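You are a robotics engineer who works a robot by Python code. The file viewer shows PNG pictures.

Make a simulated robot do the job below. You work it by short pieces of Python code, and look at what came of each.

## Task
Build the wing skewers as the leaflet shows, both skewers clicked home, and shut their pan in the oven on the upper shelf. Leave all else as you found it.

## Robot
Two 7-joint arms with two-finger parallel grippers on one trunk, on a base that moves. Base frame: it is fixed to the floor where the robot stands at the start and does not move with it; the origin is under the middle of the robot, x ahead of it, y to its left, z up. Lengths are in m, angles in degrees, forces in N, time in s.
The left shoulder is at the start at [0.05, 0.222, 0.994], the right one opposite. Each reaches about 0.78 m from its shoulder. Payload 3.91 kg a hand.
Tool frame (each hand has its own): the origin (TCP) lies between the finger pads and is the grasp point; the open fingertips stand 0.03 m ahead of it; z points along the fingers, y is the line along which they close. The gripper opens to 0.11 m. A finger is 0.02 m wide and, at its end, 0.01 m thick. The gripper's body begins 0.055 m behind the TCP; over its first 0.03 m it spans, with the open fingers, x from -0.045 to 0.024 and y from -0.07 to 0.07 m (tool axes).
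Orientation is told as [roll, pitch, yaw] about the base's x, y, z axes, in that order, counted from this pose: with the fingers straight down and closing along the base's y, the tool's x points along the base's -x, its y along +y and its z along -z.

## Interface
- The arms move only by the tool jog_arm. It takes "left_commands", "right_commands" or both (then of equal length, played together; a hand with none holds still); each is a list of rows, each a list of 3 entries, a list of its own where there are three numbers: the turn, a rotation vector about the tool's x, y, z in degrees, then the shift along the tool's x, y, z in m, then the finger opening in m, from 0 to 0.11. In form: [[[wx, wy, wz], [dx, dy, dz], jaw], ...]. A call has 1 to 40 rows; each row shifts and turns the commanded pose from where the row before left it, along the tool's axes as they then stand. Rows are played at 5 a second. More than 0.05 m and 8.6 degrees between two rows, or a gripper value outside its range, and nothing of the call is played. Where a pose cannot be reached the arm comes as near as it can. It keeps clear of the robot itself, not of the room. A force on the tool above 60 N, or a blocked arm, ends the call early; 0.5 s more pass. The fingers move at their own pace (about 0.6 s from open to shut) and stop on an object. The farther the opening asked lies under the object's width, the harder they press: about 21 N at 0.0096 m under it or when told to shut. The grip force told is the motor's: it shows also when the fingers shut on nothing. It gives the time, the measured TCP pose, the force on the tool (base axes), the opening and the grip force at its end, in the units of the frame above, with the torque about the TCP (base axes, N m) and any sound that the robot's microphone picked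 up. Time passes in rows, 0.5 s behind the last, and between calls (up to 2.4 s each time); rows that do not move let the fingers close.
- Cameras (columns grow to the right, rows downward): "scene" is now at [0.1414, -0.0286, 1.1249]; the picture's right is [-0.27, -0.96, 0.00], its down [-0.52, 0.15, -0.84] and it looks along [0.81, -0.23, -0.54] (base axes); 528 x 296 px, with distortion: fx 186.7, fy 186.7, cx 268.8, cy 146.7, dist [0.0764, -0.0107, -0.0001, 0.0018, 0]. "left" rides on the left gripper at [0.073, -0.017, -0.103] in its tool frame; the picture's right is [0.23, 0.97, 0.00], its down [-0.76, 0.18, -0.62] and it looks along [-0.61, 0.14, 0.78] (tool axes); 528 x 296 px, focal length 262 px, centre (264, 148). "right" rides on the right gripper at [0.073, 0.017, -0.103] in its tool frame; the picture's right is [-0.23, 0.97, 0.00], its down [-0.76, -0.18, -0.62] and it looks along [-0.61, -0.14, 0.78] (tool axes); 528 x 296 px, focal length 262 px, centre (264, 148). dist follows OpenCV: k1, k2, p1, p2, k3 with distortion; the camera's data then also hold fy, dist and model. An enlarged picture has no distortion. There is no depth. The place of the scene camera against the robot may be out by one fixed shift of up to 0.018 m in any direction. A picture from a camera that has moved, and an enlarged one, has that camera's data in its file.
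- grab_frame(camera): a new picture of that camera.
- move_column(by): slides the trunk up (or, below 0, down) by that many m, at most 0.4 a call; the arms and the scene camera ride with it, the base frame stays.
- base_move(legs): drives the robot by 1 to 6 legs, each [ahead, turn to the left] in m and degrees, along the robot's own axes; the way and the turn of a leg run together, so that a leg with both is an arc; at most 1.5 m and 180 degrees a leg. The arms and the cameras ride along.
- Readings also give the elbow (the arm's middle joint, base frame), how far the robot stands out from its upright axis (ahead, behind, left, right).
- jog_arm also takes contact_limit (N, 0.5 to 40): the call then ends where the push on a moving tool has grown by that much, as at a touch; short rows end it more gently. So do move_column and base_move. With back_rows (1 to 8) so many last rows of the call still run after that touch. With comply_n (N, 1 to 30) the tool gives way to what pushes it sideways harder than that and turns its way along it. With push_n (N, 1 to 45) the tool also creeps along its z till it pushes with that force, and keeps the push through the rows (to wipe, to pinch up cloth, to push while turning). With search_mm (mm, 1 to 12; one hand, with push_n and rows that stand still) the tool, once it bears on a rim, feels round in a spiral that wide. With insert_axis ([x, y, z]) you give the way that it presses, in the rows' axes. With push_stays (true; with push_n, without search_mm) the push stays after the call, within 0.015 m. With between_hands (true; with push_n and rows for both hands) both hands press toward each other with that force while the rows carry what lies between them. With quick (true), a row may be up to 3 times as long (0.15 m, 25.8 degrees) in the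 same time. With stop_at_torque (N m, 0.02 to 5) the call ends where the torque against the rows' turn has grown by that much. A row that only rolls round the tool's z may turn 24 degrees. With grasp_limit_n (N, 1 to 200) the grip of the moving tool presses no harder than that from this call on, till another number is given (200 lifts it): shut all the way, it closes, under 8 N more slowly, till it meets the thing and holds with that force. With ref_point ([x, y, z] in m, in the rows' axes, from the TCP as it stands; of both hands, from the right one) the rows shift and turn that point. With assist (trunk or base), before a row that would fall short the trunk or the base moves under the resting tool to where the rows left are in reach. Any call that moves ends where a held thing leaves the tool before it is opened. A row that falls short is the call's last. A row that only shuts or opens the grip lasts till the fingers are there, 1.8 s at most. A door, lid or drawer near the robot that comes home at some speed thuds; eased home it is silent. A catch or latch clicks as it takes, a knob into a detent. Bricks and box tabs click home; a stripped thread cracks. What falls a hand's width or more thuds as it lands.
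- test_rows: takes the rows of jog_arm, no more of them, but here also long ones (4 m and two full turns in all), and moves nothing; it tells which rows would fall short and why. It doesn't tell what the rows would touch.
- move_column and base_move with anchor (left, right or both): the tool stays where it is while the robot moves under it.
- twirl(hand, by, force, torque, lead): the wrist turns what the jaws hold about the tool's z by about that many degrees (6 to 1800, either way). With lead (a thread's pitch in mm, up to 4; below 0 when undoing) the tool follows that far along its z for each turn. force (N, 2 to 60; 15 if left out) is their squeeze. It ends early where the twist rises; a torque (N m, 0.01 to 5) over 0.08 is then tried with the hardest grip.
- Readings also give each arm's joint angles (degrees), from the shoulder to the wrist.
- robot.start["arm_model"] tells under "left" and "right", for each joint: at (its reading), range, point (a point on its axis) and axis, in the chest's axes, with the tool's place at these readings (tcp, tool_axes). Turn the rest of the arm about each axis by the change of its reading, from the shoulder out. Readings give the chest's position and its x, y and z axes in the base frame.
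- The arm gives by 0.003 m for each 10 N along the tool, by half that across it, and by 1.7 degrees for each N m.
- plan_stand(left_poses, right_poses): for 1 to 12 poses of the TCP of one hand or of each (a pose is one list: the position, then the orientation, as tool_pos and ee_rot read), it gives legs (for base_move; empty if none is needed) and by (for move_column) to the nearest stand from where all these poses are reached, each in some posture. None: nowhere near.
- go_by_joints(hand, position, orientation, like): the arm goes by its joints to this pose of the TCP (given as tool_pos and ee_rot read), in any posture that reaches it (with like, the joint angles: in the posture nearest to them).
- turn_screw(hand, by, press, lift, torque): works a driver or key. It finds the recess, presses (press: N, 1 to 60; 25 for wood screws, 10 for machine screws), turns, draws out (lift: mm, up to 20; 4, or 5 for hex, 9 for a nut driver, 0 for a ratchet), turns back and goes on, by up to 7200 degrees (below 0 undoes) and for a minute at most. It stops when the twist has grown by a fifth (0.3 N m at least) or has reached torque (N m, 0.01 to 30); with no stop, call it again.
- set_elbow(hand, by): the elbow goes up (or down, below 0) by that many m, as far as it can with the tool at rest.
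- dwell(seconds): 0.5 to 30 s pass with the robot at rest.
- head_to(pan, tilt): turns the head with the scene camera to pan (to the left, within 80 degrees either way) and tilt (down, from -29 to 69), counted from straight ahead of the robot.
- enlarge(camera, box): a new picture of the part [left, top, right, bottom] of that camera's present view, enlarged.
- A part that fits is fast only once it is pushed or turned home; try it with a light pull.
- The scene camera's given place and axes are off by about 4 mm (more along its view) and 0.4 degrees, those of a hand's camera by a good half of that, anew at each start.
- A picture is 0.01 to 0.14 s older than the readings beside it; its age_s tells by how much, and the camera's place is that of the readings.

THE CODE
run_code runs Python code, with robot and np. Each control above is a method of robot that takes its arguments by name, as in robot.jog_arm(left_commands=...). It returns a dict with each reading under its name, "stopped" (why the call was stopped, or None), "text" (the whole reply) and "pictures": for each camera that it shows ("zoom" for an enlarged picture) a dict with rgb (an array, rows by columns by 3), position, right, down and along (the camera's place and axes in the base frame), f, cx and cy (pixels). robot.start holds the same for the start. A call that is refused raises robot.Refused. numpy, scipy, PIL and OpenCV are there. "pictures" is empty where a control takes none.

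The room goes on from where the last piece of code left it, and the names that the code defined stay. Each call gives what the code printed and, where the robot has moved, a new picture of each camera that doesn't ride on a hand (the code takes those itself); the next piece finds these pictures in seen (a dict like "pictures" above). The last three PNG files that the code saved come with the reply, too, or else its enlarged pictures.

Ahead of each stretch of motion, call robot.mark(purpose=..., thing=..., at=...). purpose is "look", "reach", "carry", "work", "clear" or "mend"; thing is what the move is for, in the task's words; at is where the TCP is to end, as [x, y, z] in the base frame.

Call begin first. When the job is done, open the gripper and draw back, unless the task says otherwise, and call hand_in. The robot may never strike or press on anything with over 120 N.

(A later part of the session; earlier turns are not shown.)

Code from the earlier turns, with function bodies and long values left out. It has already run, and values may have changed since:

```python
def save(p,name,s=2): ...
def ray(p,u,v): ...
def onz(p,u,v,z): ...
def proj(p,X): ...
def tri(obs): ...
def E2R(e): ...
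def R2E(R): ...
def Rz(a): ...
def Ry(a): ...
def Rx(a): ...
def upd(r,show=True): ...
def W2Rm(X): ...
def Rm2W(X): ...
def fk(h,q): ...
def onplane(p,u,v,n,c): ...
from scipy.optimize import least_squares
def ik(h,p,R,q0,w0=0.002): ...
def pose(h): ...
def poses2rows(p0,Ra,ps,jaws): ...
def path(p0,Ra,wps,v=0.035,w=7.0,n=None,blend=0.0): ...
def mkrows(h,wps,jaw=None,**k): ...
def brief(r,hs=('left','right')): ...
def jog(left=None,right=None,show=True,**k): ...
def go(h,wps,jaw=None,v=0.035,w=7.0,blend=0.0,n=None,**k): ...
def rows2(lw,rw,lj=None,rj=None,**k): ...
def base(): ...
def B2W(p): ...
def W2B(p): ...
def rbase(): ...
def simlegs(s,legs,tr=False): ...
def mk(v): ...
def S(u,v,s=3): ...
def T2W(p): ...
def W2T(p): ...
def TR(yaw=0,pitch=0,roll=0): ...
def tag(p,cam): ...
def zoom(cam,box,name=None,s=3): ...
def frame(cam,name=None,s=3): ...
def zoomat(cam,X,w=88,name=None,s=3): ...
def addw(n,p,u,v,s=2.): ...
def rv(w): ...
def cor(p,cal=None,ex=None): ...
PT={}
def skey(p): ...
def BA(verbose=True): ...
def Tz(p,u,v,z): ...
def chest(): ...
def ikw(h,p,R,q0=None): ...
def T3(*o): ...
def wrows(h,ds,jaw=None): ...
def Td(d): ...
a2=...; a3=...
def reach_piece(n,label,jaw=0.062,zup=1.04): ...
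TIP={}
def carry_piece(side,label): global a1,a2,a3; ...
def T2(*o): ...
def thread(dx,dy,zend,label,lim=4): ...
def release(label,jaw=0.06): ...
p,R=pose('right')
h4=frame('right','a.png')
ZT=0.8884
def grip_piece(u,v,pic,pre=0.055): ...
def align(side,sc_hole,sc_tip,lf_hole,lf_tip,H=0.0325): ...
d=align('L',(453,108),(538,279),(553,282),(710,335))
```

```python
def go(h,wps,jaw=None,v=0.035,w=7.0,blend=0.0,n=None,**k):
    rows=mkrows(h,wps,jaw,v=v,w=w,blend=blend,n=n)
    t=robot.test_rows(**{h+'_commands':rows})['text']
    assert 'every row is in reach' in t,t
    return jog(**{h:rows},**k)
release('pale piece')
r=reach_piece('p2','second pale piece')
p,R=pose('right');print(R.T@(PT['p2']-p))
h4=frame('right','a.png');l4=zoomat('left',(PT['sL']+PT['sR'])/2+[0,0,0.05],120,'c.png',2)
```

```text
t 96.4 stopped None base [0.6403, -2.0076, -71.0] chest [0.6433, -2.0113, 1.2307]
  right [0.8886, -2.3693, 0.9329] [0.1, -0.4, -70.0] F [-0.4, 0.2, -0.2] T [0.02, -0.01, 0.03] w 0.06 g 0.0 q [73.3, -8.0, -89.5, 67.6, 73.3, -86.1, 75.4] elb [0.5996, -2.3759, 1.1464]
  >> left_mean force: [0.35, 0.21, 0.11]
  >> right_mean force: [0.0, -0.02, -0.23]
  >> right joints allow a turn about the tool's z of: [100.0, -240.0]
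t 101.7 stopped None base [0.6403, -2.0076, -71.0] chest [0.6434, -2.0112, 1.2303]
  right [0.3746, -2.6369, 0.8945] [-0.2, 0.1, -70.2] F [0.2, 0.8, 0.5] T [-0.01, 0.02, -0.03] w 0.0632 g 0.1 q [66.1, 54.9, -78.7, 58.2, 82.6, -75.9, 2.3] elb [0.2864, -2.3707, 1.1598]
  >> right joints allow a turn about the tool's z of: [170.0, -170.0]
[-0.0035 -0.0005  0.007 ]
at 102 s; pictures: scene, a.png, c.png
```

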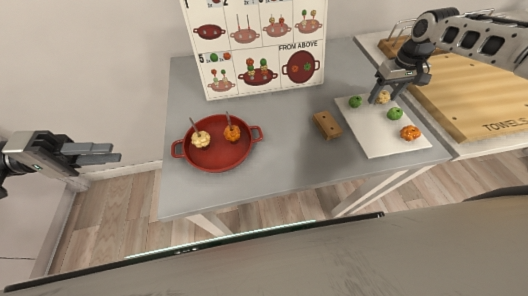

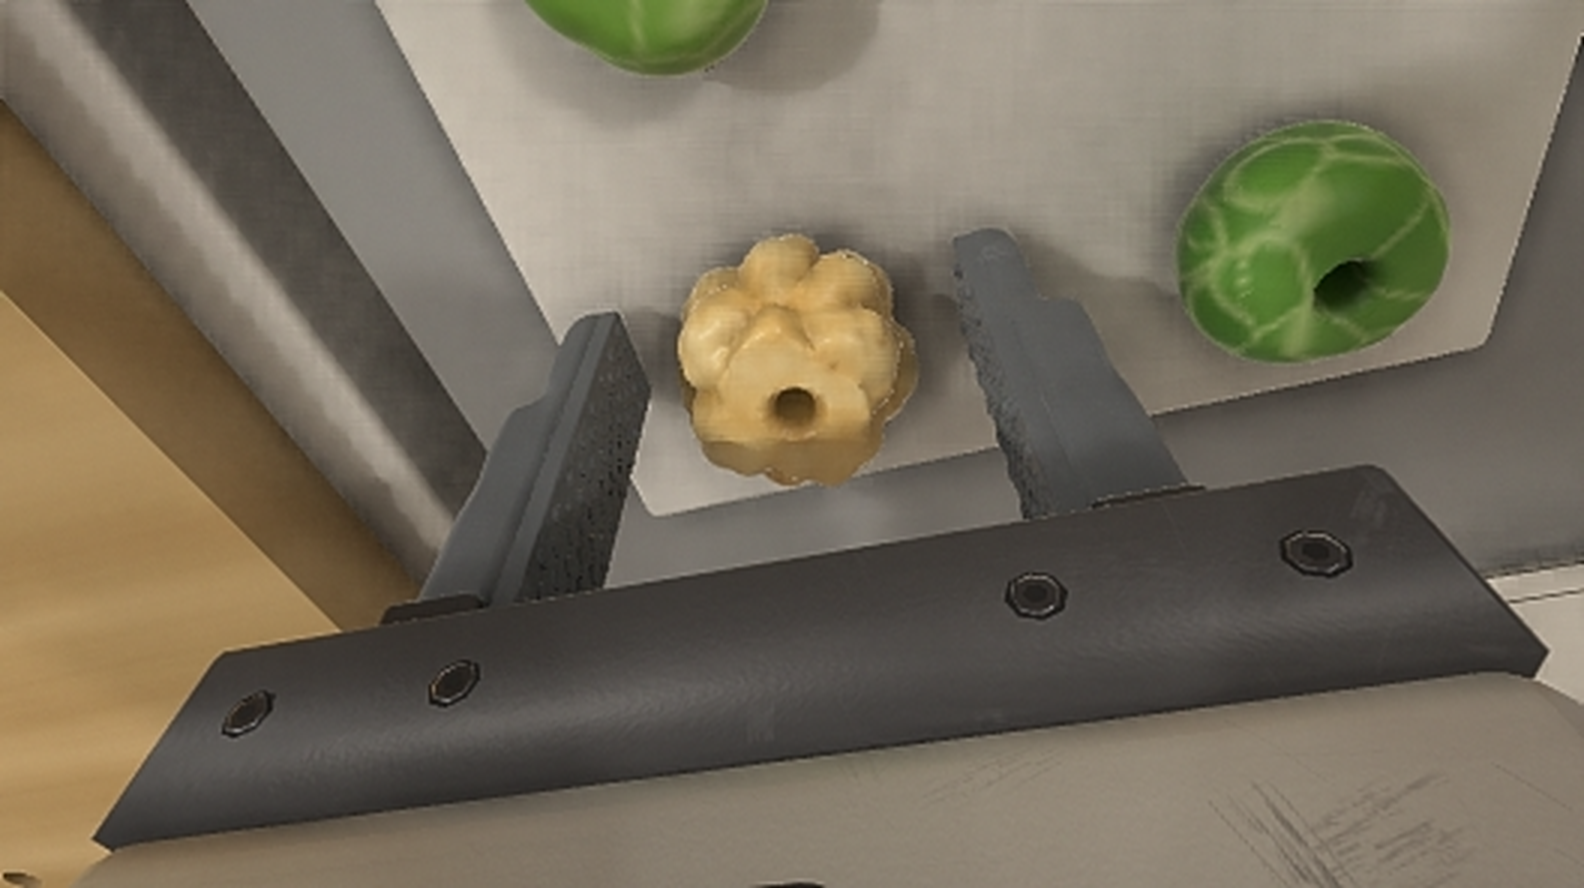

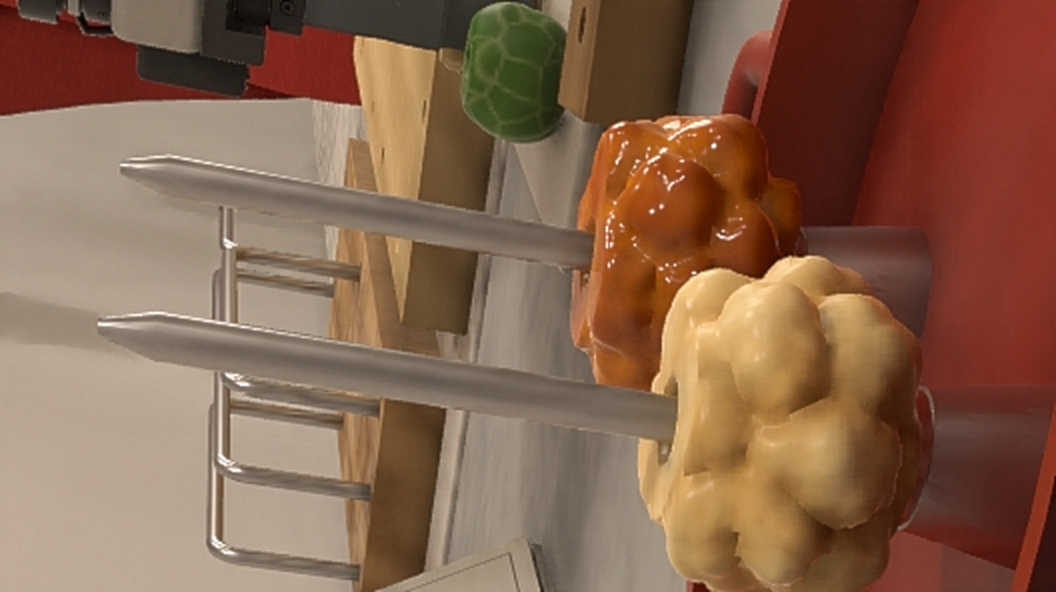

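```python
print(W2T(onz(cor(h4),*S(1345,285),ZT)),W2T(PT['g1']))
HZ=grip_piece(794,409,h4)
r=carry_piece('R','second pale piece')
```

```text
[ 0.5003 -0.377   0.8884] [ 0.5004 -0.3754  0.8886]
off [-0.0029  0.0001  0.0061]
t 103.1 stopped None base [0.6403, -2.0076, -71.0] chest [0.6433, -2.0113, 1.2302]
  right [0.376, -2.64, 0.8939] [-0.2, 0.2, -70.2] F [-0.5, 0.2, -0.4] T [0.05, -0.01, 0.02] w 0.0446 g 7.7 q [66.2, 54.1, -78.6, 57.0, 82.5, -76.0, 1.9] elb [0.2941, -2.3738, 1.1554]
  >> right joints allow a turn about the tool's z of: [170.0, -170.0]
t 107.5 stopped None base [0.6403, -2.0076, -71.0] chest [0.6436, -2.011, 1.2299]
  right [0.8111, -2.3985, 1.035] [0.2, 0.0, -69.7] F [1.1, -0.4, -1.3] T [0.02, 0.03, -0.02] w 0.0445 g 6.9 q [82.4, 8.7, -81.4, 88.3, 82.2, -96.9, 77.5] elb [0.5239, -2.4176, 1.1945]
  >> right joints allow a turn about the tool's z of: [100.0, -250.0]
at 108 s; pictures: scene, a.png, b.png, c.png
```

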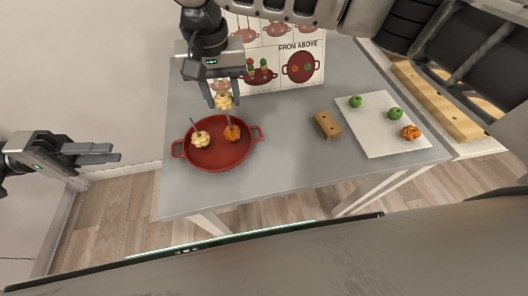

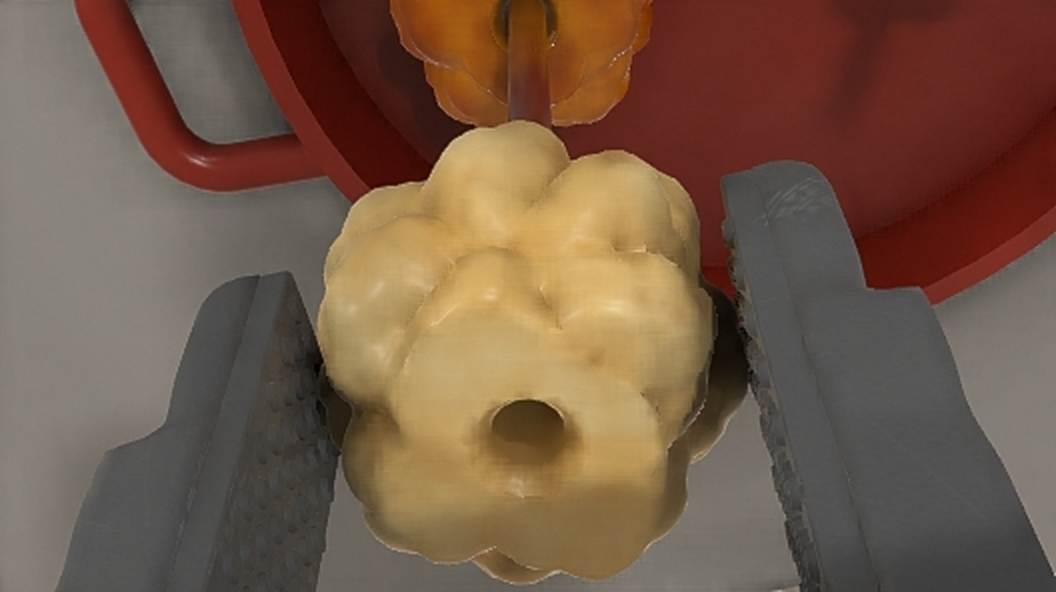

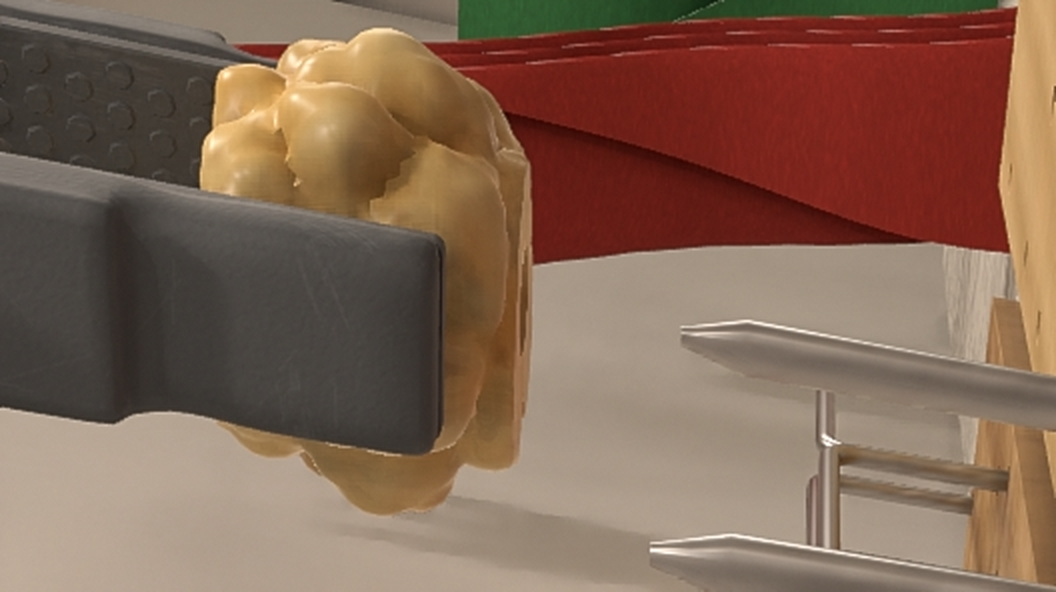

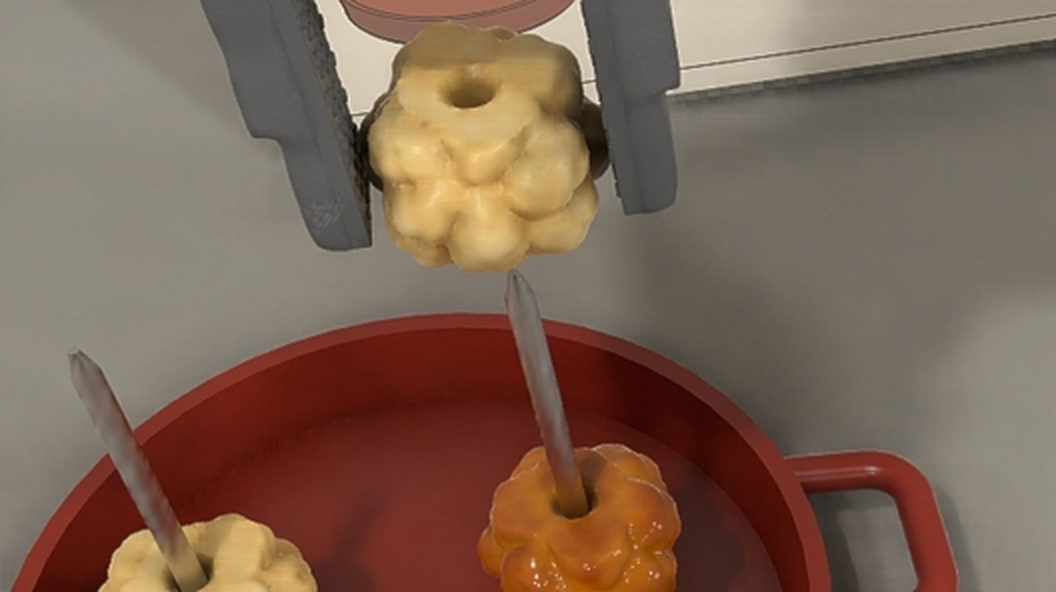

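```python
d=align('R',(470,87),(514,272),(524,298),(681,335))
zend=pose('right')[0][2]+d[2]-0.0713+0.003
r=thread(d[0],d[1],zend,'second pale piece')
b1=frame('right','a.png',2);b2=zoomat('left',TIP['R']+[0,0,-0.05],130,'b.png',2)
```

```text
tip [0.4283 0.026  0.9831] d [ 0.0009  0.0008 -0.0166] res [-0.7007 -1.8326  1.0471 -0.7525]
t 111.3 stopped None base [0.6403, -2.0076, -71.0] chest [0.6436, -2.0105, 1.2299]
  right [0.8112, -2.4004, 0.9517] [0.3, 0.0, -69.6] F [-0.2, 2.9, 0.0] T [0.01, 0.01, 0.01] w 0.0445 g 6.7 q [74.0, 8.5, -86.8, 85.2, 74.2, -89.3, 75.2] elb [0.5216, -2.4109, 1.1498]
  >> right joints allow a turn about the tool's z of: [100.0, -250.0]
at 111 s; pictures: scene, a.png, b.png
```

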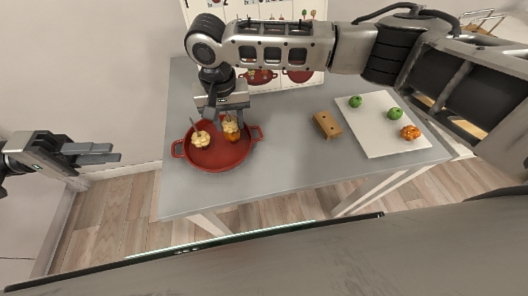

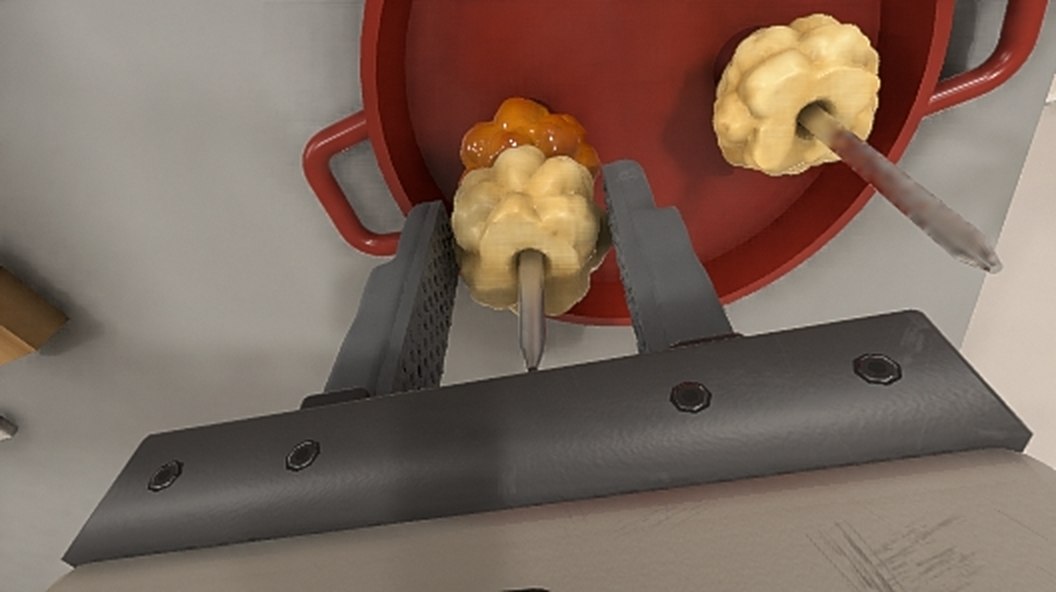

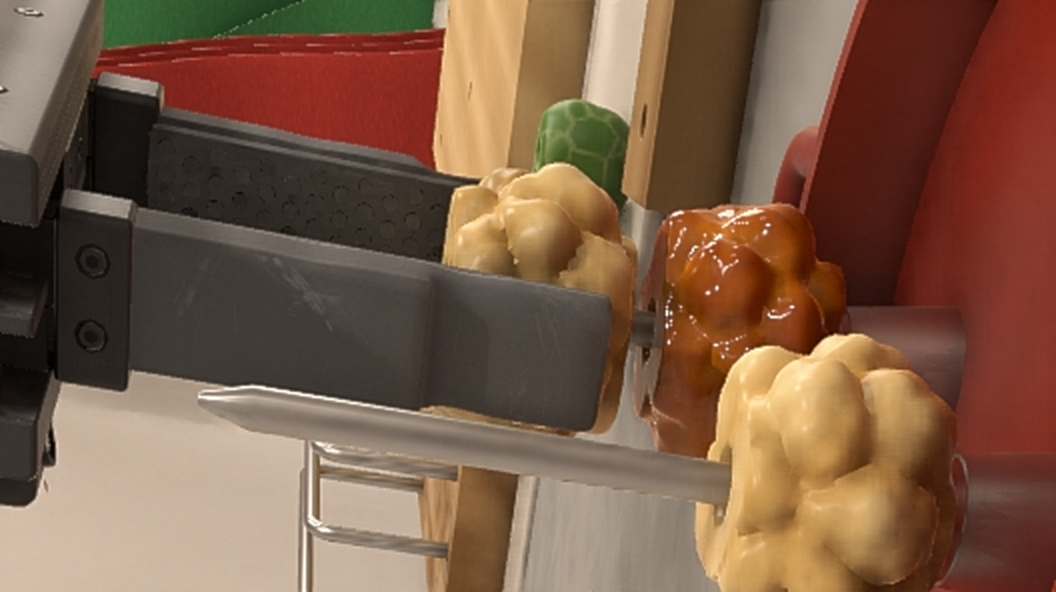

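```python
release('second pale piece')
r=reach_piece('g1','green piece',jaw=0.06)
p,R=pose('right');print(R.T@(PT['g1']-p))
h4=frame('right','a.png');l4=zoomat('left',(PT['sL']+PT['sR'])/2+[0,0,0.05],120,'c.png',2)
```

```text
t 112.1 stopped None base [0.6403, -2.0076, -71.0] chest [0.6436, -2.0109, 1.2298]
  right [0.8105, -2.4014, 0.9509] [0.2, 0.0, -70.0] F [0.3, 1.0, -0.4] T [0.01, 0.0, -0.03] w 0.0597 g 0.1 q [74.0, 8.5, -86.7, 85.1, 74.2, -89.3, 75.4] elb [0.5216, -2.4109, 1.1498]
  >> left_mean force: [-0.18, -0.3, -0.37]
  >> right_mean force: [-0.14, 0.53, 0.15]
  >> right joints allow a turn about the tool's z of: [100.0, -250.0]
t 116.1 stopped None base [0.6403, -2.0076, -71.0] chest [0.6436, -2.0109, 1.2295]
  right [0.46, -2.6057, 0.8953] [-0.2, 0.1, -69.7] F [0.4, -0.6, 1.0] T [0.03, 0.04, 0.0] w 0.0597 g 0.1 q [67.1, 52.8, -81.4, 72.6, 79.5, -76.7, 19.2] elb [0.2976, -2.3781, 1.1564]
  >> right joints allow a turn about the tool's z of: [150.0, -190.0]
[ 0.0005 -0.0013  0.0067]
at 116 s; pictures: scene, a.png, c.png
```

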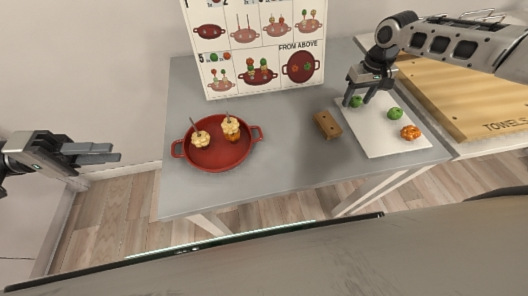

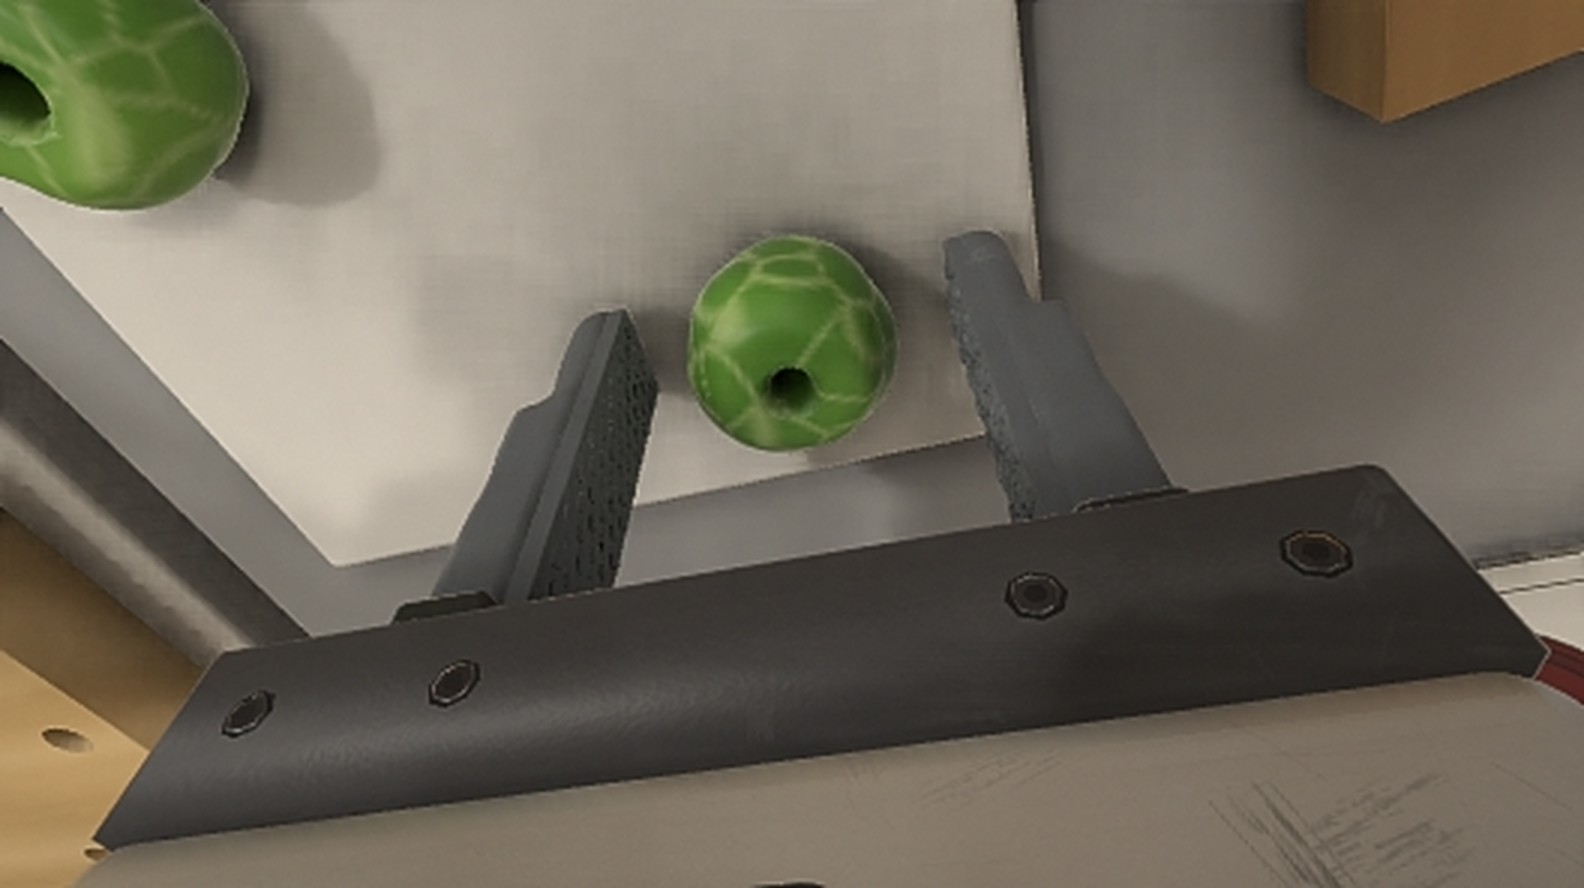

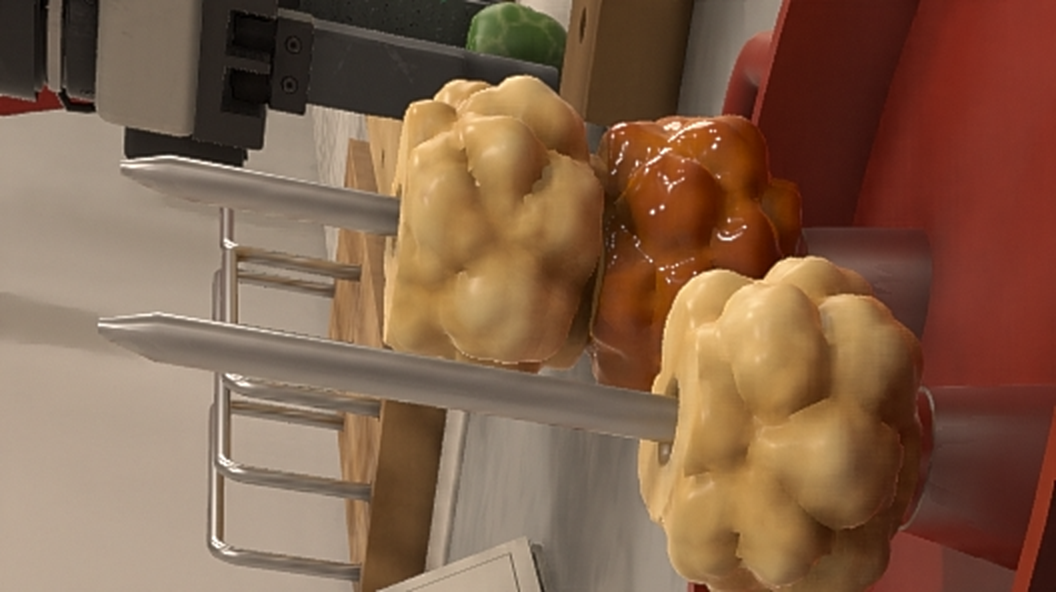

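```python
HZ=grip_piece(789,388,h4,pre=0.05)
r=carry_piece('L','green piece')
```

```text
off [ 0.0012 -0.0016  0.0069]
t 117.6 stopped None base [0.6403, -2.0076, -71.0] chest [0.6436, -2.0109, 1.2295]
  right [0.4573, -2.6046, 0.8941] [-0.2, 0.1, -69.7] F [-0.1, 0.6, 0.2] T [0.02, -0.01, 0.0] w 0.0382 g 6.0 q [66.9, 53.1, -81.4, 72.9, 79.4, -76.4, 19.2] elb [0.2964, -2.3753, 1.1557]
  >> right joints allow a turn about the tool's z of: [150.0, -190.0]
t 122.1 stopped None base [0.6403, -2.0076, -71.0] chest [0.6439, -2.0108, 1.2271]
  right [0.8876, -2.3664, 1.0332] [0.2, -0.3, -70.3] F [-1.0, 0.0, 0.5] T [-0.01, -0.04, 0.02] w 0.0376 g 7.7 q [83.5, -7.2, -82.4, 72.6, 81.0, -95.8, 78.5] elb [0.602, -2.388, 1.1982]
  >> right joints allow a turn about the tool's z of: [90.0, -250.0]
at 122 s; pictures: scene, a.png, b.png, c.png
```

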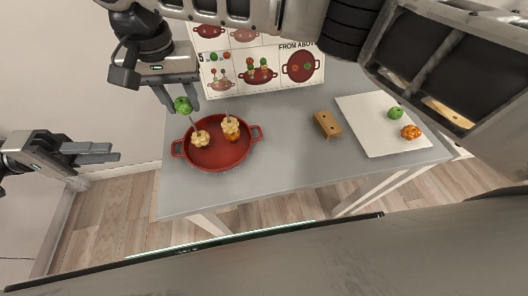

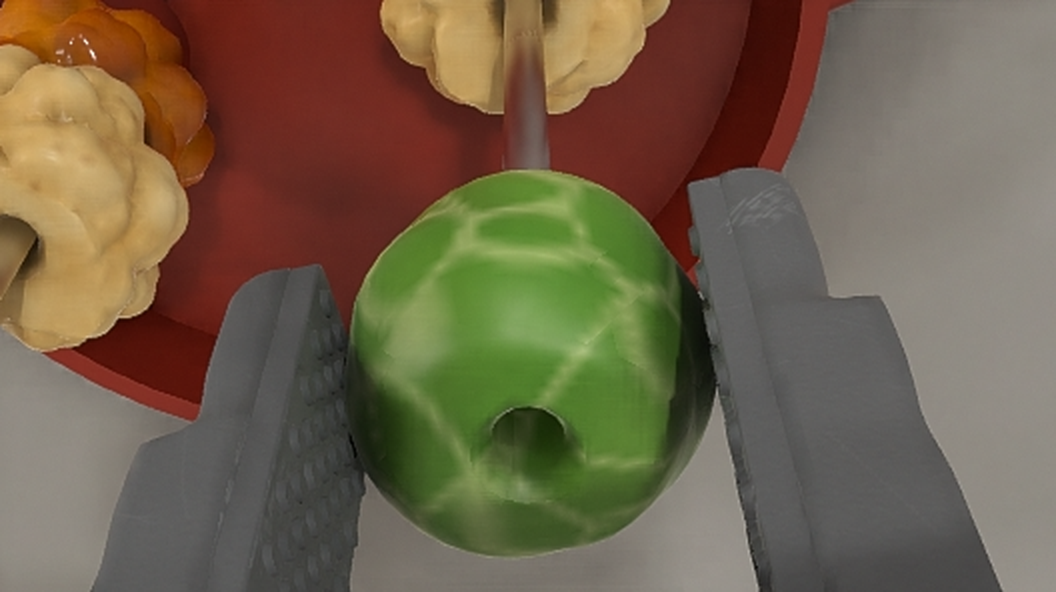

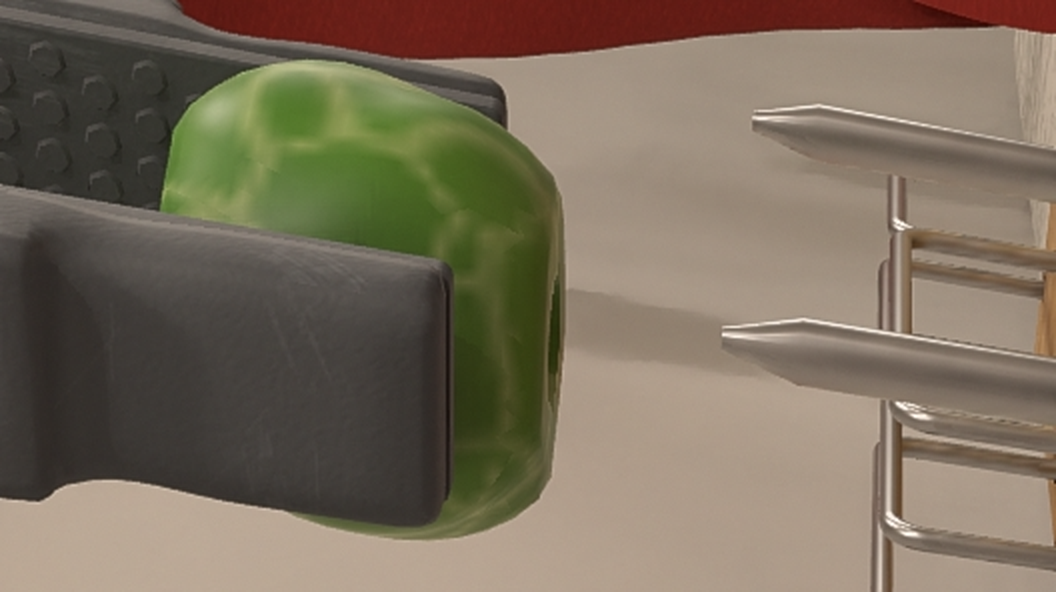

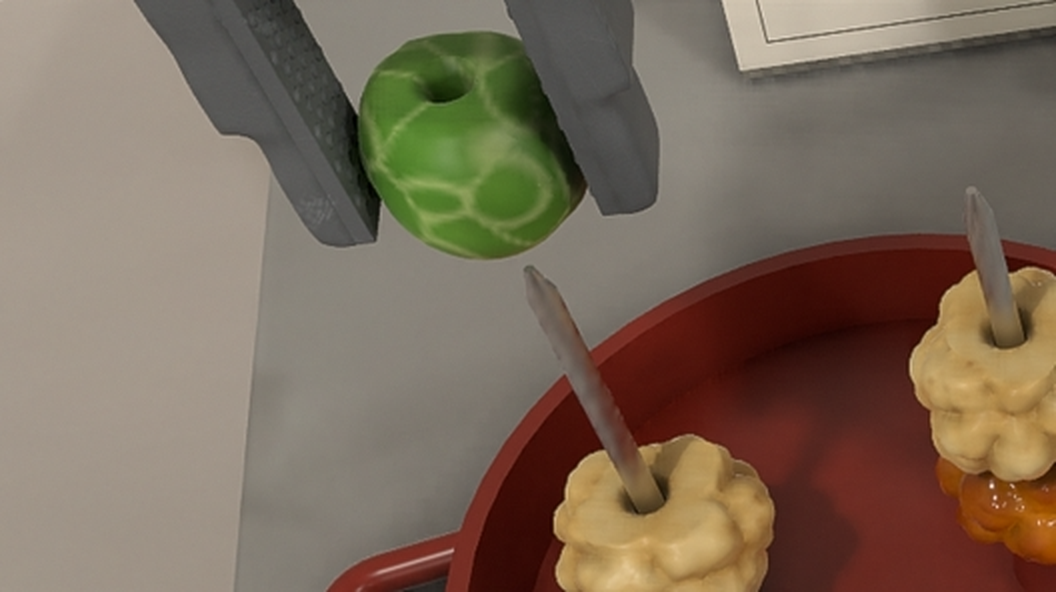

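```python
d=align('L',(443,81),(530,269),(555,338),(722,335))
zend=pose('right')[0][2]+d[2]-0.0713+0.002
r=thread(d[0],d[1],zend,'green piece')
b1=frame('right','a.png',2);b2=zoomat('left',TIP['L']+[0,0,-0.05],150,'b.png',2)
```

```text
tip [0.4224 0.1098 0.983 ] d [-0.0028  0.0007 -0.0142] res [-1.0147 -2.3511  1.181  -0.8208]
t 126.0 stopped None base [0.6403, -2.0076, -71.0] chest [0.6435, -2.0112, 1.2303]
  right [0.8876, -2.3634, 0.9516] [0.3, -0.2, -70.3] F [0.3, 1.2, -0.4] T [-0.03, 0.05, 0.03] w 0.0376 g 7.9 q [75.2, -7.6, -88.9, 70.0, 75.1, -87.5, 77.3] elb [0.5981, -2.3797, 1.1566]
  >> right joints allow a turn about the tool's z of: [100.0, -250.0]
at 126 s; pictures: scene, a.png, b.png
```

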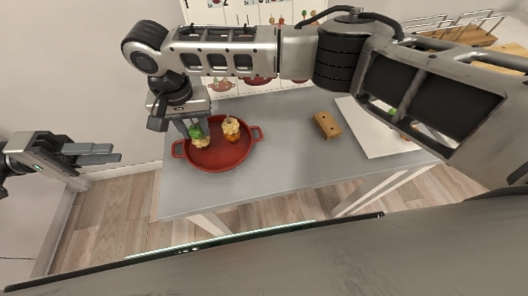

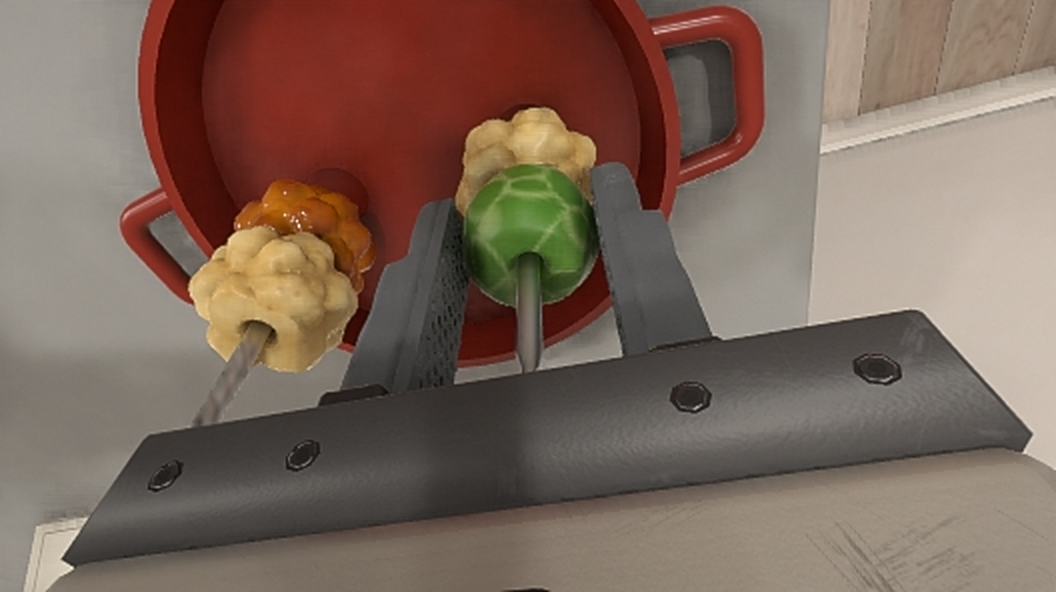

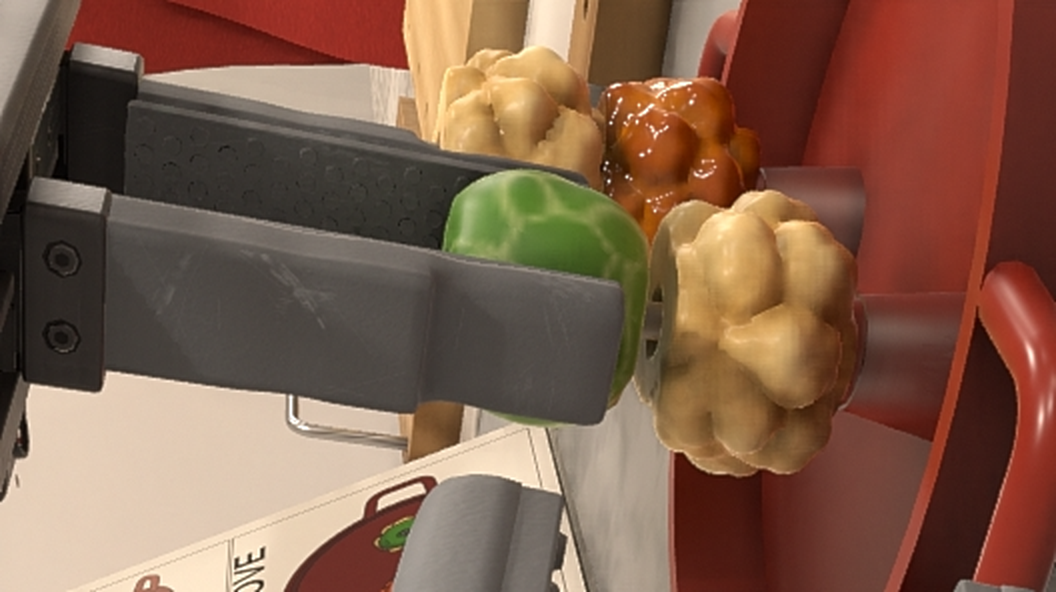

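```python
release('green piece',jaw=0.058)
r=reach_piece('g2','second green piece',jaw=0.058)
p,R=pose('right');print(R.T@(PT['g2']-p))
h4=frame('right','a.png')
```

```text
t 126.5 stopped None base [0.6403, -2.0076, -71.0] chest [0.6435, -2.0112, 1.2303]
  right [0.8876, -2.3633, 0.9515] [0.3, -0.2, -70.3] F [0.1, -1.2, 0.2] T [0.0, 0.0, 0.0] w 0.0578 g 0.0 q [75.2, -7.6, -88.9, 70.0, 75.0, -87.5, 77.3] elb [0.5981, -2.3797, 1.1566]
  >> left_mean force: [-0.35, 0.18, -0.15]
  >> right_mean force: [-0.24, -0.26, -0.28]
  >> right joints allow a turn about the tool's z of: [100.0, -250.0]
t 131.7 stopped None base [0.6403, -2.0076, -71.0] chest [0.6436, -2.0112, 1.2298]
  right [0.349, -2.5737, 0.896] [-0.1, 0.2, -69.6] F [-0.5, 0.5, -0.1] T [0.02, -0.04, 0.04] w 0.0578 g 0.0 q [63.7, 69.2, -82.3, 79.4, 83.8, -72.0, 9.5] elb [0.2308, -2.3252, 1.1772]
  >> right joints allow a turn about the tool's z of: [160.0, -180.0]
[ 0.0036 -0.0008  0.0075]
at 132 s; pictures: scene, a.png
```

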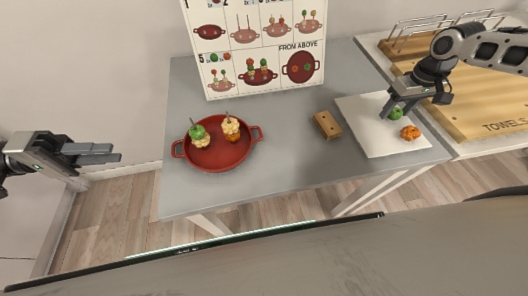

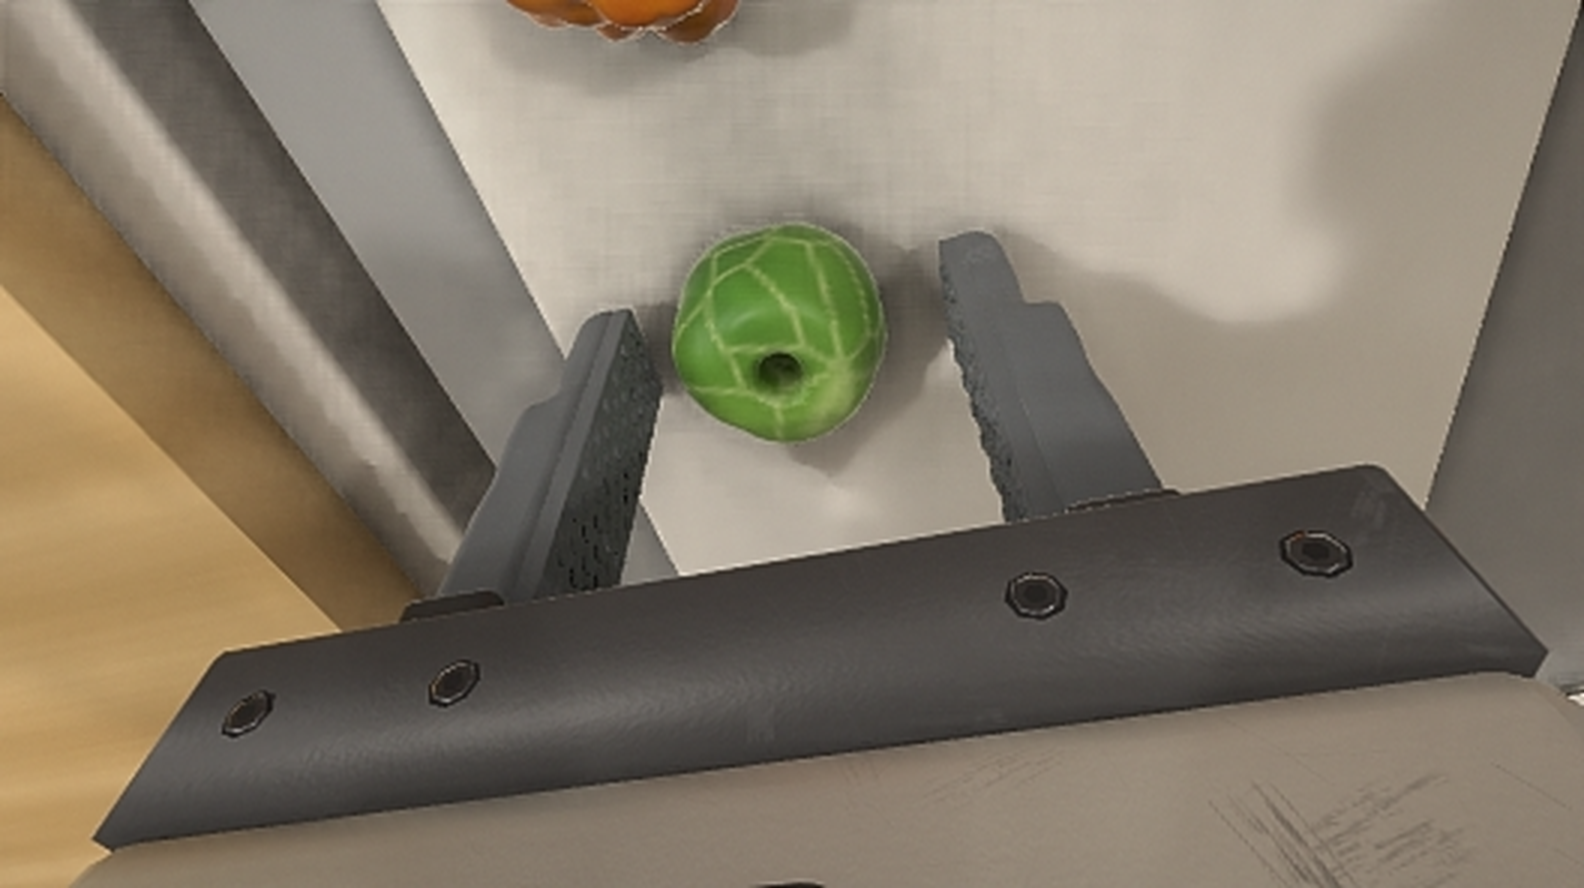

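```python
HZ=grip_piece(778,374,h4,pre=0.05)
r=carry_piece('R','second green piece')
```

```text
off [ 0.0047 -0.0018  0.0076]
t 133.2 stopped None base [0.6403, -2.0076, -71.0] chest [0.6435, -2.0112, 1.2298]
  right [0.3437, -2.5699, 0.8932] [-0.1, 0.1, -69.6] F [-0.2, -0.2, -0.2] T [0.0, -0.01, 0.01] w 0.0373 g 7.9 q [63.1, 70.2, -82.3, 80.4, 83.8, -71.3, 9.6] elb [0.2292, -2.3214, 1.1759]
  >> right joints allow a turn about the tool's z of: [160.0, -180.0]
t 137.7 stopped None base [0.6403, -2.0076, -71.0] chest [0.6436, -2.0112, 1.2299]
  right [0.8127, -2.4008, 1.0338] [-0.2, 0.1, -70.2] F [-0.7, -0.5, -0.2] T [-0.01, 0.01, -0.01] w 0.037 g 7.8 q [81.8, 8.0, -81.2, 86.9, 81.4, -97.3, 77.3] elb [0.5255, -2.4176, 1.1919]
  >> right joints allow a turn about the tool's z of: [100.0, -250.0]
at 138 s; pictures: scene, a.png, b.png, c.png
```

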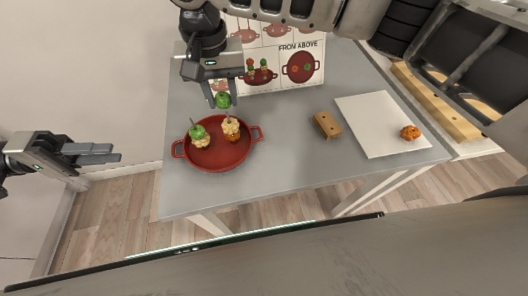

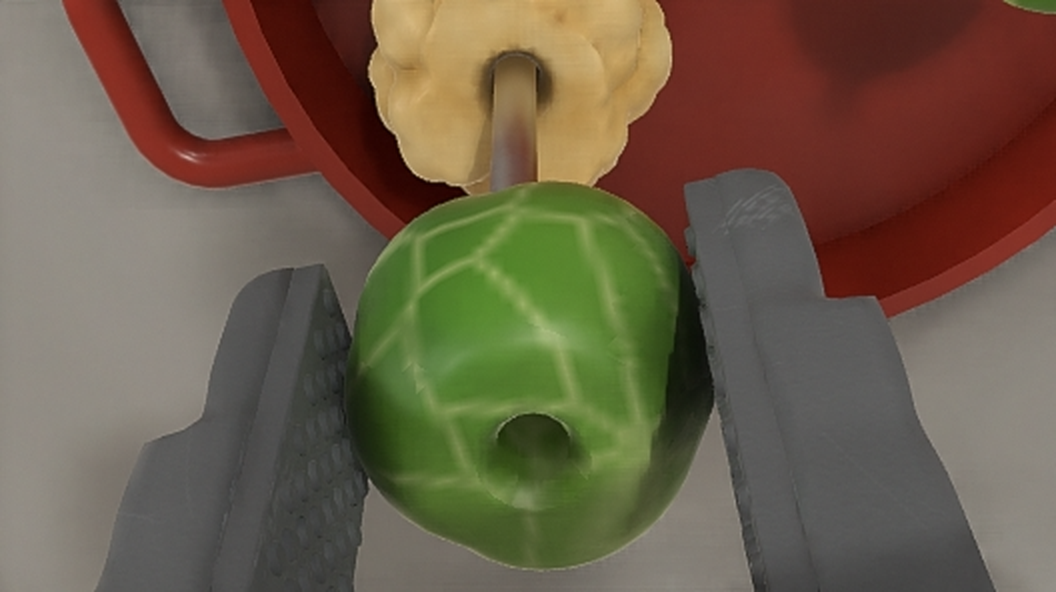

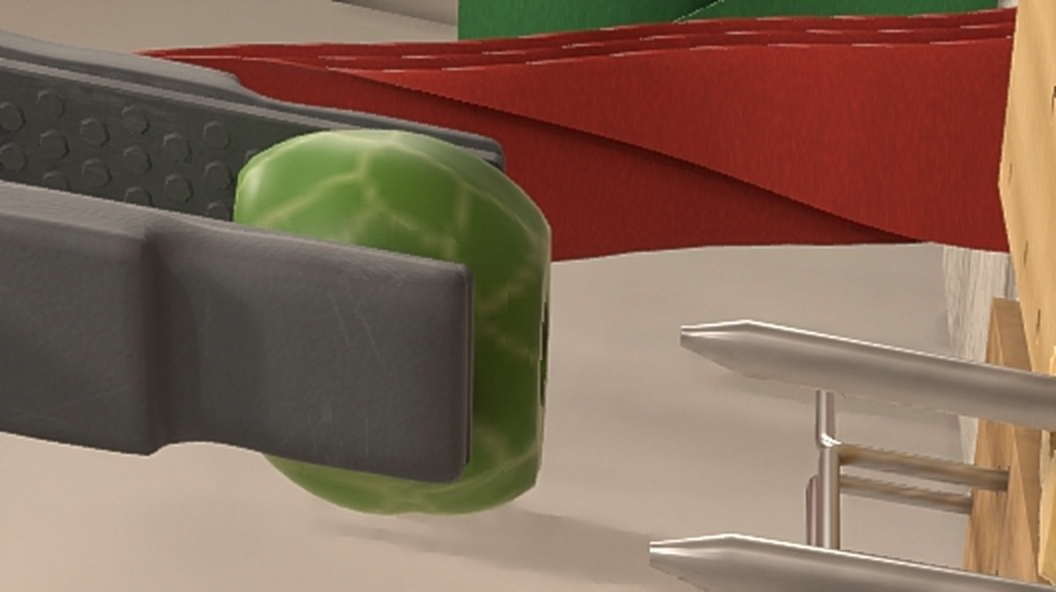

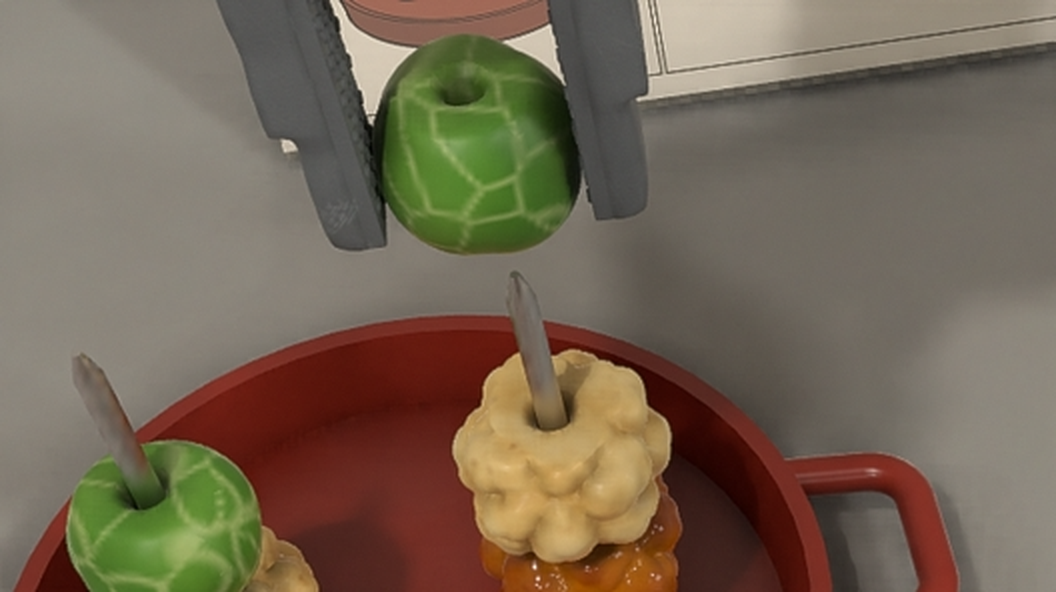

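```python
d=align('R',(461,84),(515,274),(544,352),(681,335),H=0.032)
zend=pose('right')[0][2]+d[2]-0.040+0.001
r=thread(d[0],d[1],zend,'second green piece')
b1=frame('right','a.png',2);b2=zoomat('left',TIP['R']+[0,0,-0.04],130,'b.png',2)
```

```text
tip [0.4284 0.0262 0.9831] d [-0.0039 -0.0013 -0.0142] res [-0.5862 -1.5143  0.8605 -0.6197]
t 140.3 stopped None base [0.6403, -2.0076, -71.0] chest [0.6445, -2.0105, 1.2294]
  right [0.8104, -2.3986, 0.9799] [-0.2, 0.1, -70.2] F [-0.9, -0.2, -0.1] T [-0.01, -0.02, -0.02] w 0.037 g 7.3 q [77.5, 8.7, -85.7, 87.0, 77.5, -91.9, 77.2] elb [0.5214, -2.4152, 1.1661]
  >> right joints allow a turn about the tool's z of: [100.0, -250.0]
at 140 s; pictures: scene, a.png, b.png
```

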